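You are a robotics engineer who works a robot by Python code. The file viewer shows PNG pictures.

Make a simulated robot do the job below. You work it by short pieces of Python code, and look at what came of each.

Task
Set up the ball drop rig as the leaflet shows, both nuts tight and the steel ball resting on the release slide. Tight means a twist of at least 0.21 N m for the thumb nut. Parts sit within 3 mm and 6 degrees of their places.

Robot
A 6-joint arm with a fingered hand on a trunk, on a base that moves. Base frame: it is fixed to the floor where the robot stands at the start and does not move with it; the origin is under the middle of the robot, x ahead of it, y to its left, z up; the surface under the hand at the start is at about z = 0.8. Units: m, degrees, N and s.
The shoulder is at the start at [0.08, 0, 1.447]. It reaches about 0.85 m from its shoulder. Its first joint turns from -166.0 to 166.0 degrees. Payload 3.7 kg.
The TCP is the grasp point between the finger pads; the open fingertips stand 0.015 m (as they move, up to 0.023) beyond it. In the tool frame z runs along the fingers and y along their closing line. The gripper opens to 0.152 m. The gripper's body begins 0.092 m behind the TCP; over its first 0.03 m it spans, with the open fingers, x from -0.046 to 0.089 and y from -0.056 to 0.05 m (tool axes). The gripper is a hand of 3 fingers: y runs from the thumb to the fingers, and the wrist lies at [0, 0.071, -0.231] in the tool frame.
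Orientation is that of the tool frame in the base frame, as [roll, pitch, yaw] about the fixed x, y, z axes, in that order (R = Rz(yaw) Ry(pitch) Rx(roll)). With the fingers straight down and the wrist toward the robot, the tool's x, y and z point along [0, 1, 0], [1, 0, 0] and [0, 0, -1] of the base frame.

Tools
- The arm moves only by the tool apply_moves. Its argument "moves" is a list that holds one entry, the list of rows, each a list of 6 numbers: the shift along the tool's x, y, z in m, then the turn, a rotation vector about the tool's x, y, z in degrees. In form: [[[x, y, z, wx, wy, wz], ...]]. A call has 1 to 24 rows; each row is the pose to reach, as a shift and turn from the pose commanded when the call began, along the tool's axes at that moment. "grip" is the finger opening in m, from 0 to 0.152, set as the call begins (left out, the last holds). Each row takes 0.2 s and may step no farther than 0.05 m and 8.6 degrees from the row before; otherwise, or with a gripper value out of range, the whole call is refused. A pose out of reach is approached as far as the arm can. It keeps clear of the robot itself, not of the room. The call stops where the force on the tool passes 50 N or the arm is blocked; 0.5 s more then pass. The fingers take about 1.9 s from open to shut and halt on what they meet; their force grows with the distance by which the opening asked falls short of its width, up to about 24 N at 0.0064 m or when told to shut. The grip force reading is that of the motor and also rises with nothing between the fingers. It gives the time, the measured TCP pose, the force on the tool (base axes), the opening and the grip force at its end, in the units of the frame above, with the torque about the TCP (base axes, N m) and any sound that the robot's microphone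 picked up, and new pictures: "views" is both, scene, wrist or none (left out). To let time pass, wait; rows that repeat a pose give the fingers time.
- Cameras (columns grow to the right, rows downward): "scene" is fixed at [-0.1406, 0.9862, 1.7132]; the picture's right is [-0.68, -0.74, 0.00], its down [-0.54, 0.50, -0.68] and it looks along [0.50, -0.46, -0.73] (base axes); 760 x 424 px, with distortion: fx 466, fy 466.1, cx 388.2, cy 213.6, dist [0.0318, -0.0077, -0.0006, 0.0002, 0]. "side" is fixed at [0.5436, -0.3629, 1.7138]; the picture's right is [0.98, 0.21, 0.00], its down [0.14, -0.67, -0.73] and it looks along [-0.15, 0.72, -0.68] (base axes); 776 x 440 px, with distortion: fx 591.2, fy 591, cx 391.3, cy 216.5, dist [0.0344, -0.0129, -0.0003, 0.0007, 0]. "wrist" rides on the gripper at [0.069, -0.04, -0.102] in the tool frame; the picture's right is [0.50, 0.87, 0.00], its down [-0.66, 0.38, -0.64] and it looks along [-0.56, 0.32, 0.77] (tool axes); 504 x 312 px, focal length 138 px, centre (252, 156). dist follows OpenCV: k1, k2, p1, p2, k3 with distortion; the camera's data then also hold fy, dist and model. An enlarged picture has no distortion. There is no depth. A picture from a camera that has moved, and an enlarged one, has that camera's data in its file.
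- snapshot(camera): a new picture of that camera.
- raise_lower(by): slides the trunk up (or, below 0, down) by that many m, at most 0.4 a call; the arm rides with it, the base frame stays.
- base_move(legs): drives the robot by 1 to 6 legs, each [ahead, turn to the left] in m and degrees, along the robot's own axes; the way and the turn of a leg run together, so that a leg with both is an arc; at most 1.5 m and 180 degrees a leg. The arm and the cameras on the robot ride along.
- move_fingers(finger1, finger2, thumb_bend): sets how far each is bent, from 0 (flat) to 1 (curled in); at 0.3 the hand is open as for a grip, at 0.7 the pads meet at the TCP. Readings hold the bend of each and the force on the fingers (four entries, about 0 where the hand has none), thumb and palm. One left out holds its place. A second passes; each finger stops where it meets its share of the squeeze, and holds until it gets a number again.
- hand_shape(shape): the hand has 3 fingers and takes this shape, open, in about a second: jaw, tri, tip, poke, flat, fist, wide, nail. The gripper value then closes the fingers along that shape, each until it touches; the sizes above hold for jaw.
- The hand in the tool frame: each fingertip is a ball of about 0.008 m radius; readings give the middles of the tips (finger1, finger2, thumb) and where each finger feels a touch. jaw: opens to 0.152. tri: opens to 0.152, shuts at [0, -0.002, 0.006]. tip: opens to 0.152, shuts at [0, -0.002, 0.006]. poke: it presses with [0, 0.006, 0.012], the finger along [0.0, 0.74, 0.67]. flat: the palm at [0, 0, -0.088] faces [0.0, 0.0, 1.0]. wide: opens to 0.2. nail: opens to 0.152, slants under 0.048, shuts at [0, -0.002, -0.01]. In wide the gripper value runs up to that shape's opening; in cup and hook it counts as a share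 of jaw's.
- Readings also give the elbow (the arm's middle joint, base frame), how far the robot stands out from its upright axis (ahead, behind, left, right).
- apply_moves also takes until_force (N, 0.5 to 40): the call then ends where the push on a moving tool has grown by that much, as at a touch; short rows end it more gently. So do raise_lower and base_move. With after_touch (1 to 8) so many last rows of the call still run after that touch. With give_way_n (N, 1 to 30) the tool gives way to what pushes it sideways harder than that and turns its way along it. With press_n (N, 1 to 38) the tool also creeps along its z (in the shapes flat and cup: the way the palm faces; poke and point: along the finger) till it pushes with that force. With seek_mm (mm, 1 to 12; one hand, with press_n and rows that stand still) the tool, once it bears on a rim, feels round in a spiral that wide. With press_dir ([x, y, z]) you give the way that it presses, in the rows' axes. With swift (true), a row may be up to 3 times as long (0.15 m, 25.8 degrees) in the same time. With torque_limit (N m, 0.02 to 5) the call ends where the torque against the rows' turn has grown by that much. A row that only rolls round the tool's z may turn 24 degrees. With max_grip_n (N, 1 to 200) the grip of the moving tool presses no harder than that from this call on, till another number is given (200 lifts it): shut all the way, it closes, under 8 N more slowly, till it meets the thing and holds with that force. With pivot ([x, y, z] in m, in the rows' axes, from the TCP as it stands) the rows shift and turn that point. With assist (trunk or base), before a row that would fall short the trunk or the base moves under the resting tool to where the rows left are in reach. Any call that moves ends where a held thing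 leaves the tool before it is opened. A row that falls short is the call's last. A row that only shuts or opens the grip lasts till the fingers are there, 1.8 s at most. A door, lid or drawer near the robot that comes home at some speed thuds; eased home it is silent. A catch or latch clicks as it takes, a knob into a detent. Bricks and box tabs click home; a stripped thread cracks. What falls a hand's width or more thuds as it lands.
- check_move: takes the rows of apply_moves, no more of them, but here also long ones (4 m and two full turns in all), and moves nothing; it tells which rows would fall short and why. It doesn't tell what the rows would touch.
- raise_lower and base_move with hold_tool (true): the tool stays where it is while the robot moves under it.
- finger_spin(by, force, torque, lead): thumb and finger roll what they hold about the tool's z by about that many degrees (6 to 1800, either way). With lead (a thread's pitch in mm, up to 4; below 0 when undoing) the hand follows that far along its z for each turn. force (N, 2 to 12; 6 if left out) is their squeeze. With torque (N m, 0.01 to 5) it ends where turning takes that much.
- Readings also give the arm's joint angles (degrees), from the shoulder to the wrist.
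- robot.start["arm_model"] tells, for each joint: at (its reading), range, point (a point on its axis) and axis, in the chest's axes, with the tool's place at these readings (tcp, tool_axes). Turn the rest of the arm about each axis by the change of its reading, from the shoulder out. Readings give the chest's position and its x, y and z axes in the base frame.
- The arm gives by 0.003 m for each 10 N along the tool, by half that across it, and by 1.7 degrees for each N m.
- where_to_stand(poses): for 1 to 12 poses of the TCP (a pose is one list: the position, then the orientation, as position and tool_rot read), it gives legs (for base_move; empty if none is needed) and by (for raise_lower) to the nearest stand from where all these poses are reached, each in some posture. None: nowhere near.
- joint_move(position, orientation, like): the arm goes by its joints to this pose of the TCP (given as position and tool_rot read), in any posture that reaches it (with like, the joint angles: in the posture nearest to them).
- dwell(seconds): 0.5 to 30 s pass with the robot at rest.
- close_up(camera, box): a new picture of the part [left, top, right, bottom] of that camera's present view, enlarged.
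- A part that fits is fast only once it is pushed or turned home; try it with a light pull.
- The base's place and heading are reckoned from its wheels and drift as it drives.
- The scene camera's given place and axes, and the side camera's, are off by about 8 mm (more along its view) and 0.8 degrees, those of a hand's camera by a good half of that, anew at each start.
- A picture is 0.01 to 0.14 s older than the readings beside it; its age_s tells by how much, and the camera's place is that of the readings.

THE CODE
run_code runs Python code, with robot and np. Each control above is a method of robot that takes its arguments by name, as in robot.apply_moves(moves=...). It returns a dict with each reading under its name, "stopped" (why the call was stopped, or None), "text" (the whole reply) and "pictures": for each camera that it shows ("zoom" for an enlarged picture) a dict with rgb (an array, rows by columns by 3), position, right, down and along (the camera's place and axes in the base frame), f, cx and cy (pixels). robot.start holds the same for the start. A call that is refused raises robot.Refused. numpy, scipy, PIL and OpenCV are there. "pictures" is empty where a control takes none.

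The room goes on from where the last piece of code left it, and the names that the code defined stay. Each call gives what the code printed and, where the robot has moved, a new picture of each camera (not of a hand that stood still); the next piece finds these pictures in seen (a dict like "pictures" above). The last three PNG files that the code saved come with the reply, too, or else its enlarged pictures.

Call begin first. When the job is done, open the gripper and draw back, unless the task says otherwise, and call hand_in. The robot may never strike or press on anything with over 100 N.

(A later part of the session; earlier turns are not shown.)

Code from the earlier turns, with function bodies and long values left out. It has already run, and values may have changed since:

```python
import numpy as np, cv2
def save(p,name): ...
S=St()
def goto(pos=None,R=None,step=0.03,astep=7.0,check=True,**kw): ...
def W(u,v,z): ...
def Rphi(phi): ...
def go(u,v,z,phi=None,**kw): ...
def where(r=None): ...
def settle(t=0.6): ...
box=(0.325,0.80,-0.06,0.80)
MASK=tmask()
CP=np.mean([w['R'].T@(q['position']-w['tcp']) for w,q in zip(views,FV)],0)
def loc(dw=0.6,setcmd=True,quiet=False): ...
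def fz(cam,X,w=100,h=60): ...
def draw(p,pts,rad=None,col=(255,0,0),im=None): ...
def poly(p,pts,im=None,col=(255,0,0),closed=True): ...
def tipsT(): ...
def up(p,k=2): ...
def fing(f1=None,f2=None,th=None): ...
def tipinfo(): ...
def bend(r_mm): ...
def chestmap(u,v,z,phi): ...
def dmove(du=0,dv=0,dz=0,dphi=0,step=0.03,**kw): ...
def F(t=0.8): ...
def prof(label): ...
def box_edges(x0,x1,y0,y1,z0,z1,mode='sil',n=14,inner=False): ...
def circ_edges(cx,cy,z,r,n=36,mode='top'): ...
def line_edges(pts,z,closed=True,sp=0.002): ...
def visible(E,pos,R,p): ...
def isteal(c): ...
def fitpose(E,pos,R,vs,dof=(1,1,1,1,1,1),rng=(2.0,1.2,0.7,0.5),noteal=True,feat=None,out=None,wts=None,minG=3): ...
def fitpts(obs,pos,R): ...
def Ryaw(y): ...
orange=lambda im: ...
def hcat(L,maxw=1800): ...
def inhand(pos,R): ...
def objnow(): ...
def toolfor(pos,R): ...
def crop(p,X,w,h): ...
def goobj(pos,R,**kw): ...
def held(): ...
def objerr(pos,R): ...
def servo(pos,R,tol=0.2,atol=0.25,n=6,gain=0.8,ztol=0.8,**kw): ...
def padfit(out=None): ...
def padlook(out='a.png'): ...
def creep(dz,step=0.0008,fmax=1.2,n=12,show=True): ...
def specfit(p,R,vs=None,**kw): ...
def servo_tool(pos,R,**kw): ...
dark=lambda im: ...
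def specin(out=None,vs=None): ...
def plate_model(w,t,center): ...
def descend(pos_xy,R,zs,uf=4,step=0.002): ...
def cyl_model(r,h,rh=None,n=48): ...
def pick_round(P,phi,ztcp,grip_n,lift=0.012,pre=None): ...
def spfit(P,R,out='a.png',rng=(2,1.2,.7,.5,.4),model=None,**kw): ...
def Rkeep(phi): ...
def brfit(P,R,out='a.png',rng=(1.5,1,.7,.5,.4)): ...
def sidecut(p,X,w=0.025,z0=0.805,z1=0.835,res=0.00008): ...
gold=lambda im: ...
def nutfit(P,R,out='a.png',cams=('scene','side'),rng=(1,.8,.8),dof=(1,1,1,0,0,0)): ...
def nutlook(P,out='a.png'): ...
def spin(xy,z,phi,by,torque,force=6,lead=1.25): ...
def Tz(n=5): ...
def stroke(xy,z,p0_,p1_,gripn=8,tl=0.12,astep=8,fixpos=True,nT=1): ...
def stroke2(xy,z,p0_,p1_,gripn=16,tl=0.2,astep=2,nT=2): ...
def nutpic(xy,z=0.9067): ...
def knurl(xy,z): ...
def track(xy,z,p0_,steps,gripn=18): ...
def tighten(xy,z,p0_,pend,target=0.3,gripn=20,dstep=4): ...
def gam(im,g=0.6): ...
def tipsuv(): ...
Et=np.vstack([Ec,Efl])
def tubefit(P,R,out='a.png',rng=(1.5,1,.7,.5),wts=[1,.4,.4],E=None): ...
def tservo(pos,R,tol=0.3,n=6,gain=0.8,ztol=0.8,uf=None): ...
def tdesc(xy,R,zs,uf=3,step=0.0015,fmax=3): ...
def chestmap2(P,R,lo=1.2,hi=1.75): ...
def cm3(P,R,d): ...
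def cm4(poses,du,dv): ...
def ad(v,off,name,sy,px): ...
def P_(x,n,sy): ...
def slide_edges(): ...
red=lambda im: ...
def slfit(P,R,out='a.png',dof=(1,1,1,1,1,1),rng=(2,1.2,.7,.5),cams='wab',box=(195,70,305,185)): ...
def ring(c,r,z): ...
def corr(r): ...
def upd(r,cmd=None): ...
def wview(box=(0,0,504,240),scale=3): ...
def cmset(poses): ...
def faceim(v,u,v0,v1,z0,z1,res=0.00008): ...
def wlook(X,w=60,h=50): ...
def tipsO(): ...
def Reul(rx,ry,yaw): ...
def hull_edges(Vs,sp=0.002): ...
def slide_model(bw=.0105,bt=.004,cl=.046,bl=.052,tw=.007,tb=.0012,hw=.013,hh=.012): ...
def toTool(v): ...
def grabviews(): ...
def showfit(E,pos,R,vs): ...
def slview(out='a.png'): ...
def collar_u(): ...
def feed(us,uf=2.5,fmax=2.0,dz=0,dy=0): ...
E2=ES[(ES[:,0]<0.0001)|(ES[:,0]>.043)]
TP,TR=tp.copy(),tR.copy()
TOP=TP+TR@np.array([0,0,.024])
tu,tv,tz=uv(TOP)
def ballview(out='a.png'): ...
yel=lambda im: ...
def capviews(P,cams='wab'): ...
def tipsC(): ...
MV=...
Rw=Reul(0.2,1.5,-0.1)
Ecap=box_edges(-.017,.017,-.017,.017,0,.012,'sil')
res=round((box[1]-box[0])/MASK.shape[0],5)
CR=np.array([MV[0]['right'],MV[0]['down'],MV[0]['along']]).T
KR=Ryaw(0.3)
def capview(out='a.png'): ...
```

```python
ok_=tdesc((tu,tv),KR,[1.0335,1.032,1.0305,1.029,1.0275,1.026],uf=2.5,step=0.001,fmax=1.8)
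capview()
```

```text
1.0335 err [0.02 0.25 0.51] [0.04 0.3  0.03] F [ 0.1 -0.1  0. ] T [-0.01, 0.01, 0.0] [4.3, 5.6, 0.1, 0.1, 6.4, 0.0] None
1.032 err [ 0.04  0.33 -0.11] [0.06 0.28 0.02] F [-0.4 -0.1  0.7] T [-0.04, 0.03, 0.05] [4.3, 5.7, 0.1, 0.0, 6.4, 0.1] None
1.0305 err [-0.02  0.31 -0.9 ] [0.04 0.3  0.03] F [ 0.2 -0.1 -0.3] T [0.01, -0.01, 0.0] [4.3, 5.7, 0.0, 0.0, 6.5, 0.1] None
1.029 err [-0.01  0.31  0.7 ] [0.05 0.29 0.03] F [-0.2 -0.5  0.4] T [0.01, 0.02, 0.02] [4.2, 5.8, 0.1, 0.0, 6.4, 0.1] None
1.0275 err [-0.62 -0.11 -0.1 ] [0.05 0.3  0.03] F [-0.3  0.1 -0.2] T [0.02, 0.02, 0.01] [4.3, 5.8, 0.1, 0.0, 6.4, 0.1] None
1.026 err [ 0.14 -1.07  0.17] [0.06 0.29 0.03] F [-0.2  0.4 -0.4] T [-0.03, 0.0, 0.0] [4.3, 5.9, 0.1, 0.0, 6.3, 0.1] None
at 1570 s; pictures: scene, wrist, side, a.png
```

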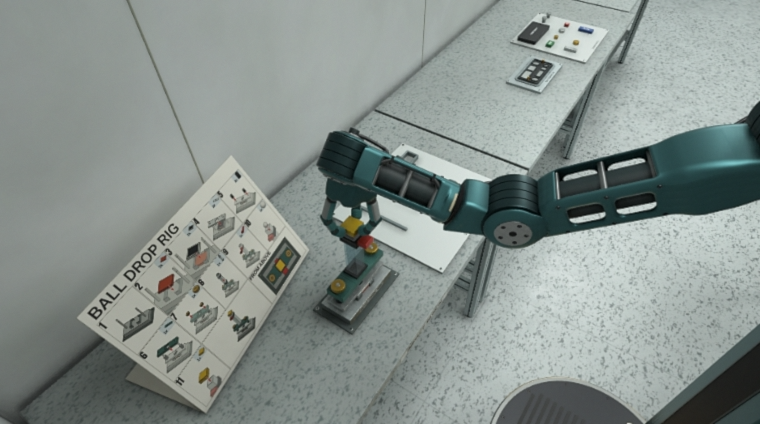

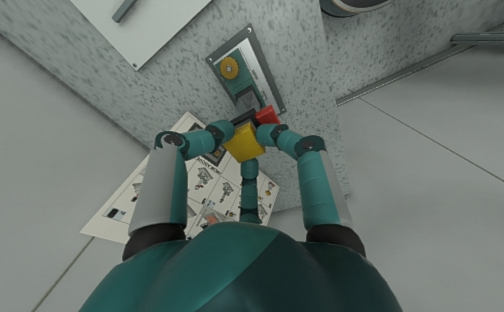

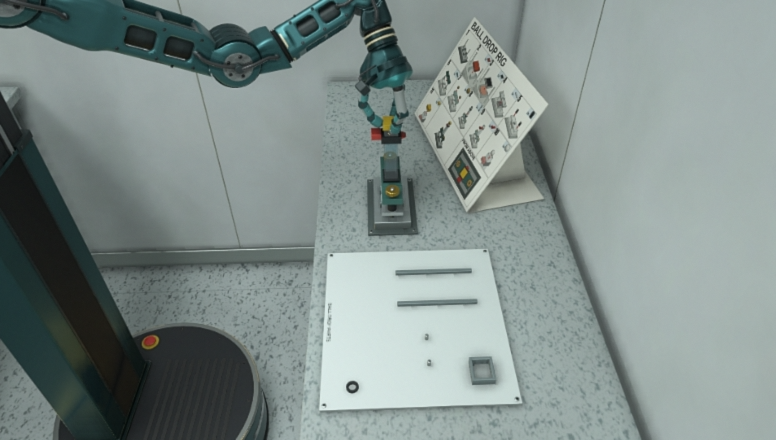

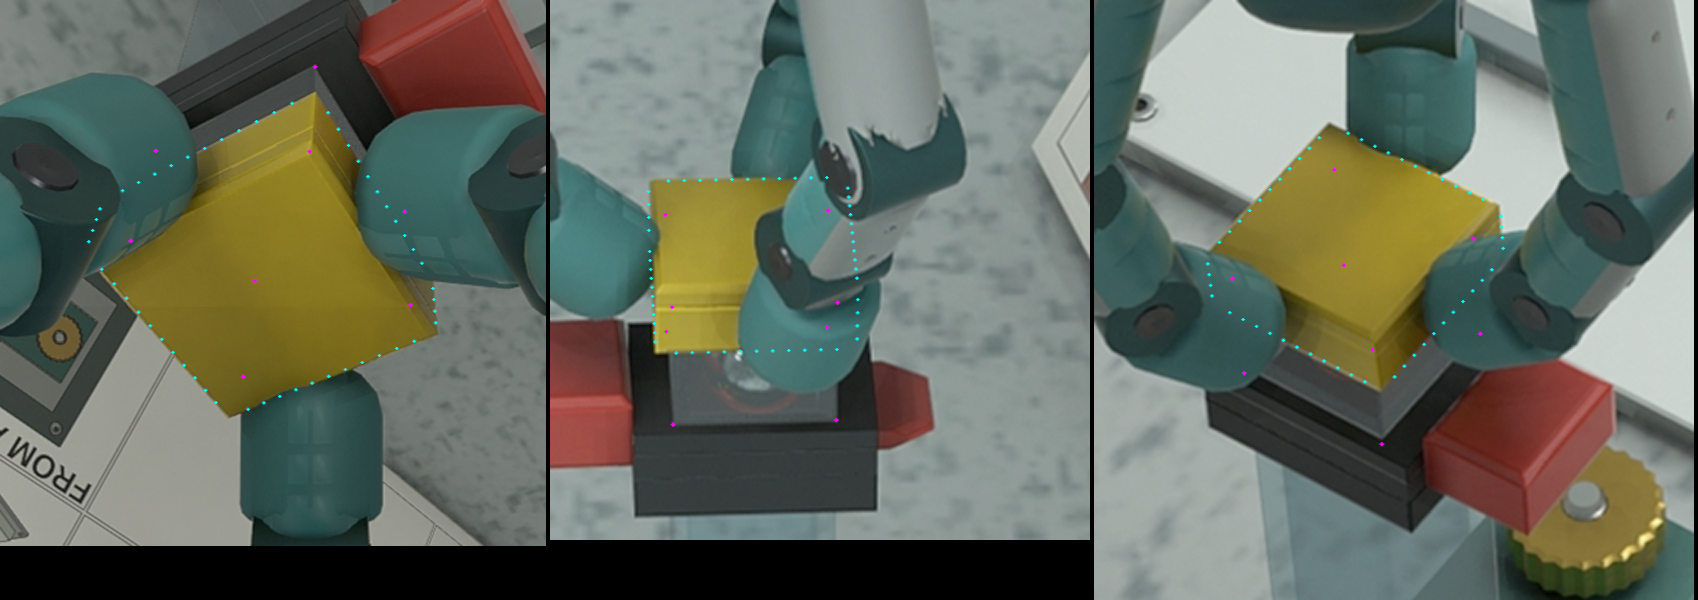

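```python
dmove(dv=0.0006);f=creep(0.005,step=0.0006,fmax=1.8)
loc(0.5,quiet=True);print(objerr(W(tu,tv,1.0247),KR))
if f[2]>1.2:
    fing(bend(19),bend(29),bend(29.3));fing(bend(24),bend(34),bend(34));print(F(0.5).round(1))
    dmove(dz=0.04,step=0.005);go(.47,.50,1.09,150,step=0.01);loc()
    P=TP
    vs=[wlook(W(.48,.529,1.0),80,90),fz('side',P-[0,0,.06],70,120),fz('scene',P-[0,0,.07],100,120)]
    tp,tR=fitpose(Et,P,TR,vs,rng=(1.2,.7,.5),wts=[1,.4,.4],noteal=False)
    p_,R_=fitpose(E2,W(.4648,.529,1.0003),Ryaw(1),vs,rng=(1.2,.7,.5),wts=[1,.4,.4],feat=red)
    c_,cR_=fitpose(Ecap,W(tu,tv,1.0247),KR,vs,rng=(1.5,1,.7,.5),wts=[1,.4,.4],feat=yel)
    save(hcat([gam(v['rgb'],.8) for v in vs]),'a.png')
else: capview()
```

```text
1.0399 [-0.1  0.1 -0.4] [4.2, 5.7, 0.0, 0.1, 6.4, 0.0]
1.0393 [0.2 0.2 0. ] [4.3, 5.9, 0.0, 0.1, 6.2, 0.0]
1.0387 [-0.3  0.8 -0. ] [4.4, 5.9, 0.1, 0.0, 6.3, 0.1]
1.0381 [-0.3  0.2  0.5] [4.3, 6.1, 0.0, 0.0, 6.4, 0.0]
1.0375 [-0.1 -0.2  2.6] [4.4, 5.9, 0.0, 0.0, 6.6, 0.1]
(array([ 0.2821, -0.2572, -1.0479]), array([0.0937, 0.2298, 0.0256]))
  tips [[16.8, 10.0, 6.5], [-25.1, 14.6, 5.4], [0.3, -30.4, 5.9]] bend [0.64, 0.59, 0.59] ff [0.0, 0.1, 0.0, 0.1, 0.0, 0.0] gf 0.2 op 0.028 []
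  tips [[22.3, 13.5, 6.0], [-31.0, 17.3, 6.6], [-0.5, -35.0, 6.4]] bend [0.61, 0.56, 0.56] ff [0.1, 0.1, 0.0, 0.1, 0.1, 0.0] gf 0.2 op 0.0372 []
[0.5 0.5 0. ]
TRUE uvz [0.47   0.5003 1.0892] phi 149.74 tilt [ 0.23 -0.08] | cmd [0.47 0.5  1.09] n 4491 err 0.10
FIT uvz [ 485.92  529.35 1008.57] rx,ry,yaw [-0.15  0.02  0.32] n [78, 110, 80] med err mm 0.132
FIT uvz [ 464.91  528.79 1000.36] rx,ry,yaw [-0.25 -0.08  0.88] n [27, 49, 42] med err mm 0.089
FIT uvz [ 486.15  529.21 1024.14] rx,ry,yaw [1.43 0.51 0.81] n [44, 48, 44] med err mm 0.066
at 1583 s; pictures: scene, wrist, side, a.png
```

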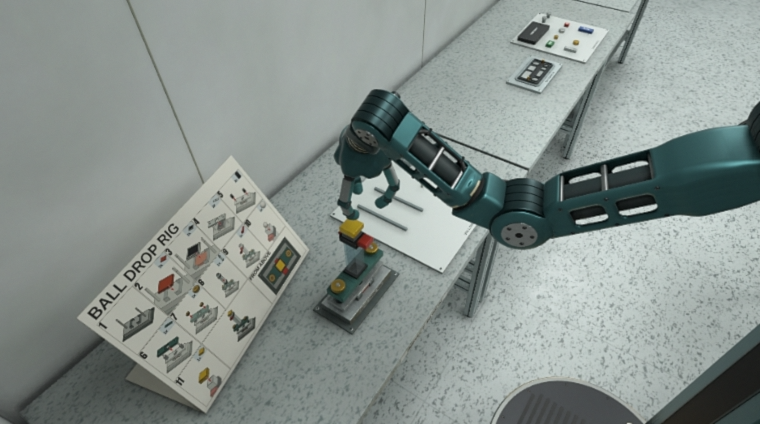

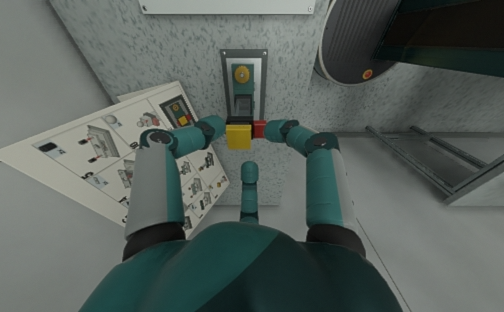

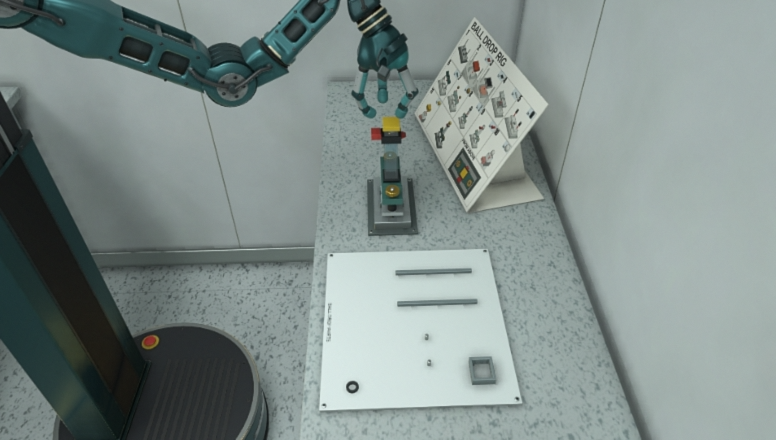

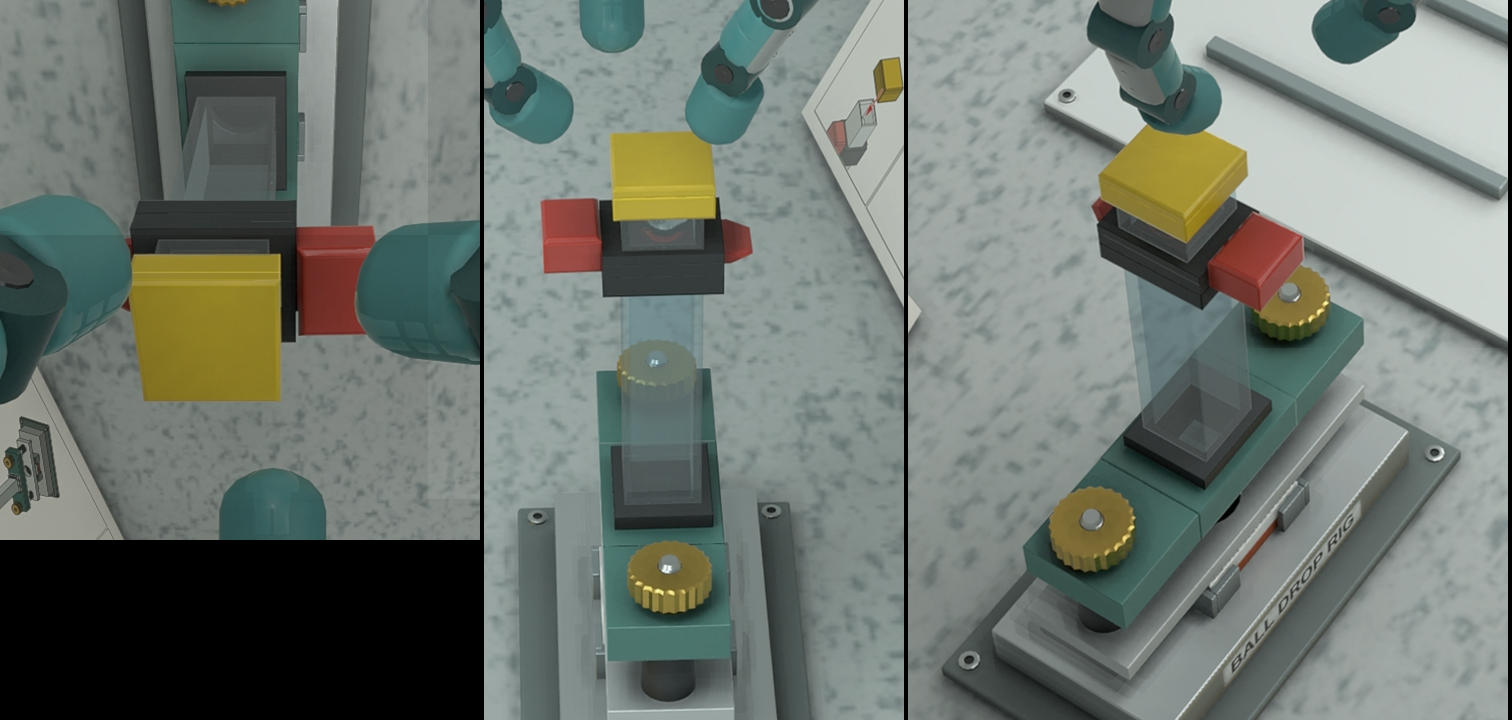

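```python
go(.42,.40,1.07,150,step=0.02);go(.34,.28,1.0,150,step=0.02)
S.last=robot.hand_shape(shape='jaw');goto(grip=0.152);settle(3);where()
P=W(.486,.529,.92)
a=fz('side',P,80,140);b=fz('scene',P,120,135)
save(hcat([gam(a['rgb'],.8),gam(b['rgb'],.8)]),'a.png')
c=up(fz('side',TP,35,30),3);d=up(fz('scene',TP,40,35),3);save(hcat([gam(c['rgb'],.6),gam(d['rgb'],.6)]),'b.png')
```

```text
t 1591.6 uvz [0.344  0.2819 1.    ] phi 150.50 tilt [-0.04  0.14] F [-0.1 -0.   0.1] T [-0.06, -0.01, 0.01] op 0.1508 gf 0.0 stop None
at 1592 s; pictures: scene, wrist, side, a.png, b.png
```

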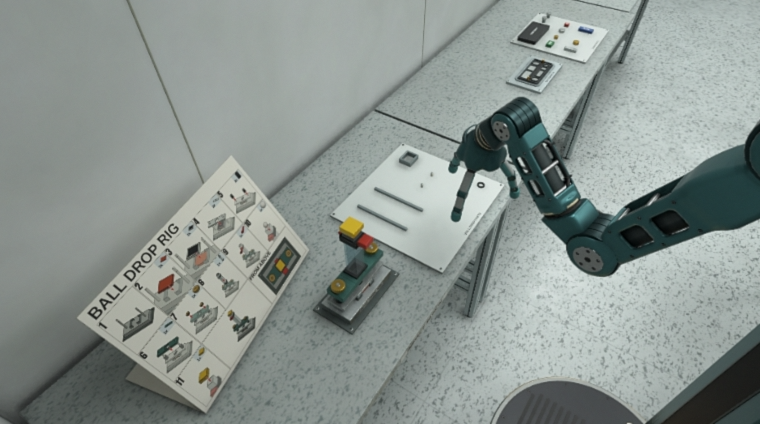

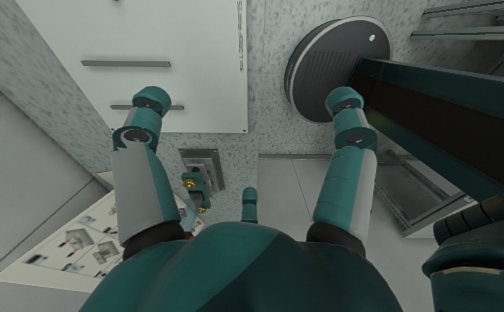

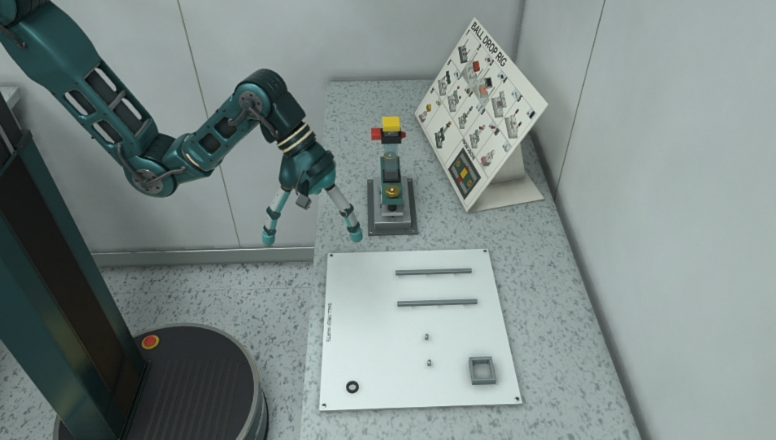

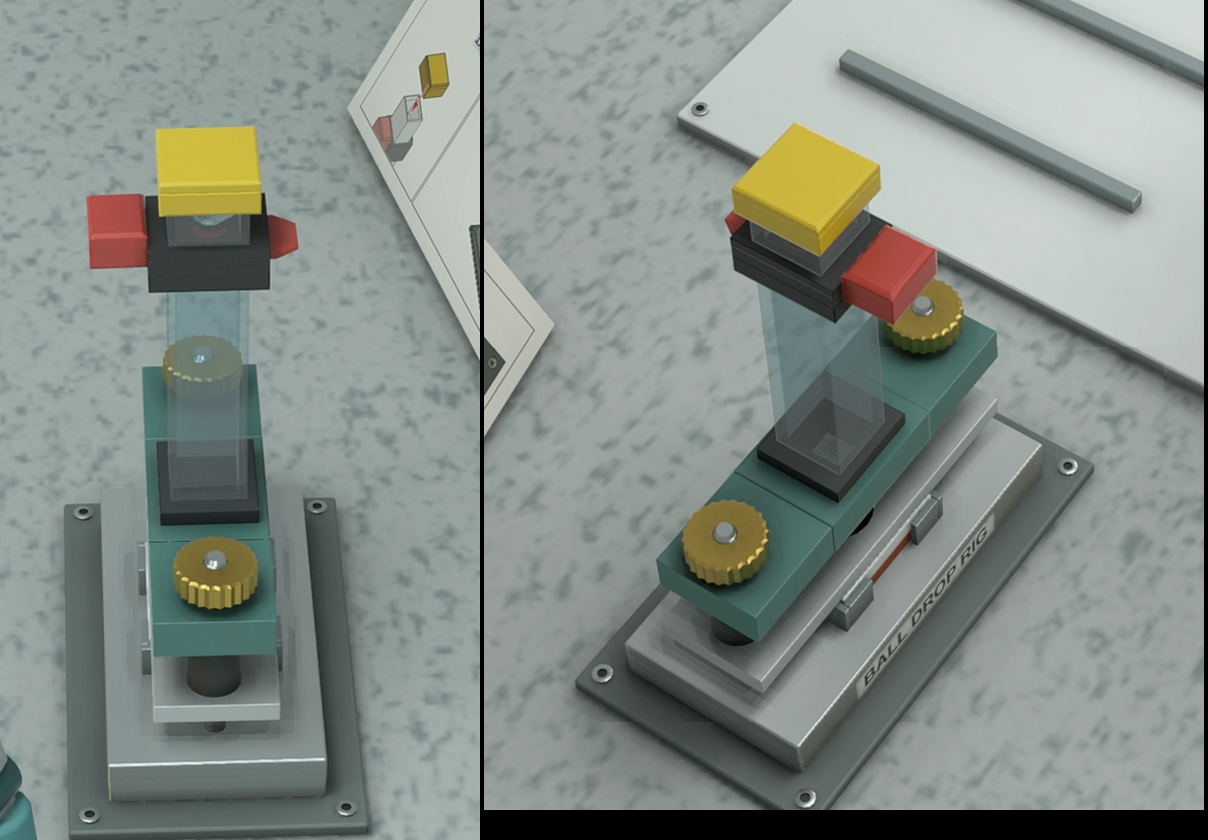

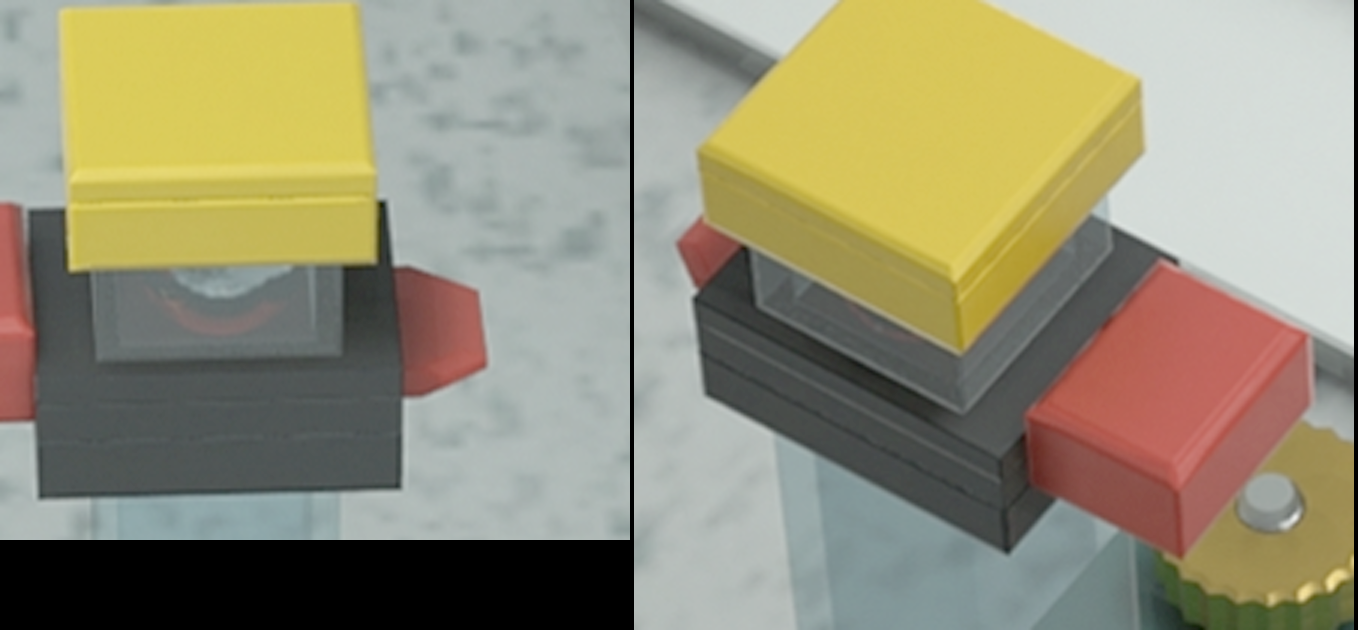

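Request:
hand_in()

```text
Handed in.
```

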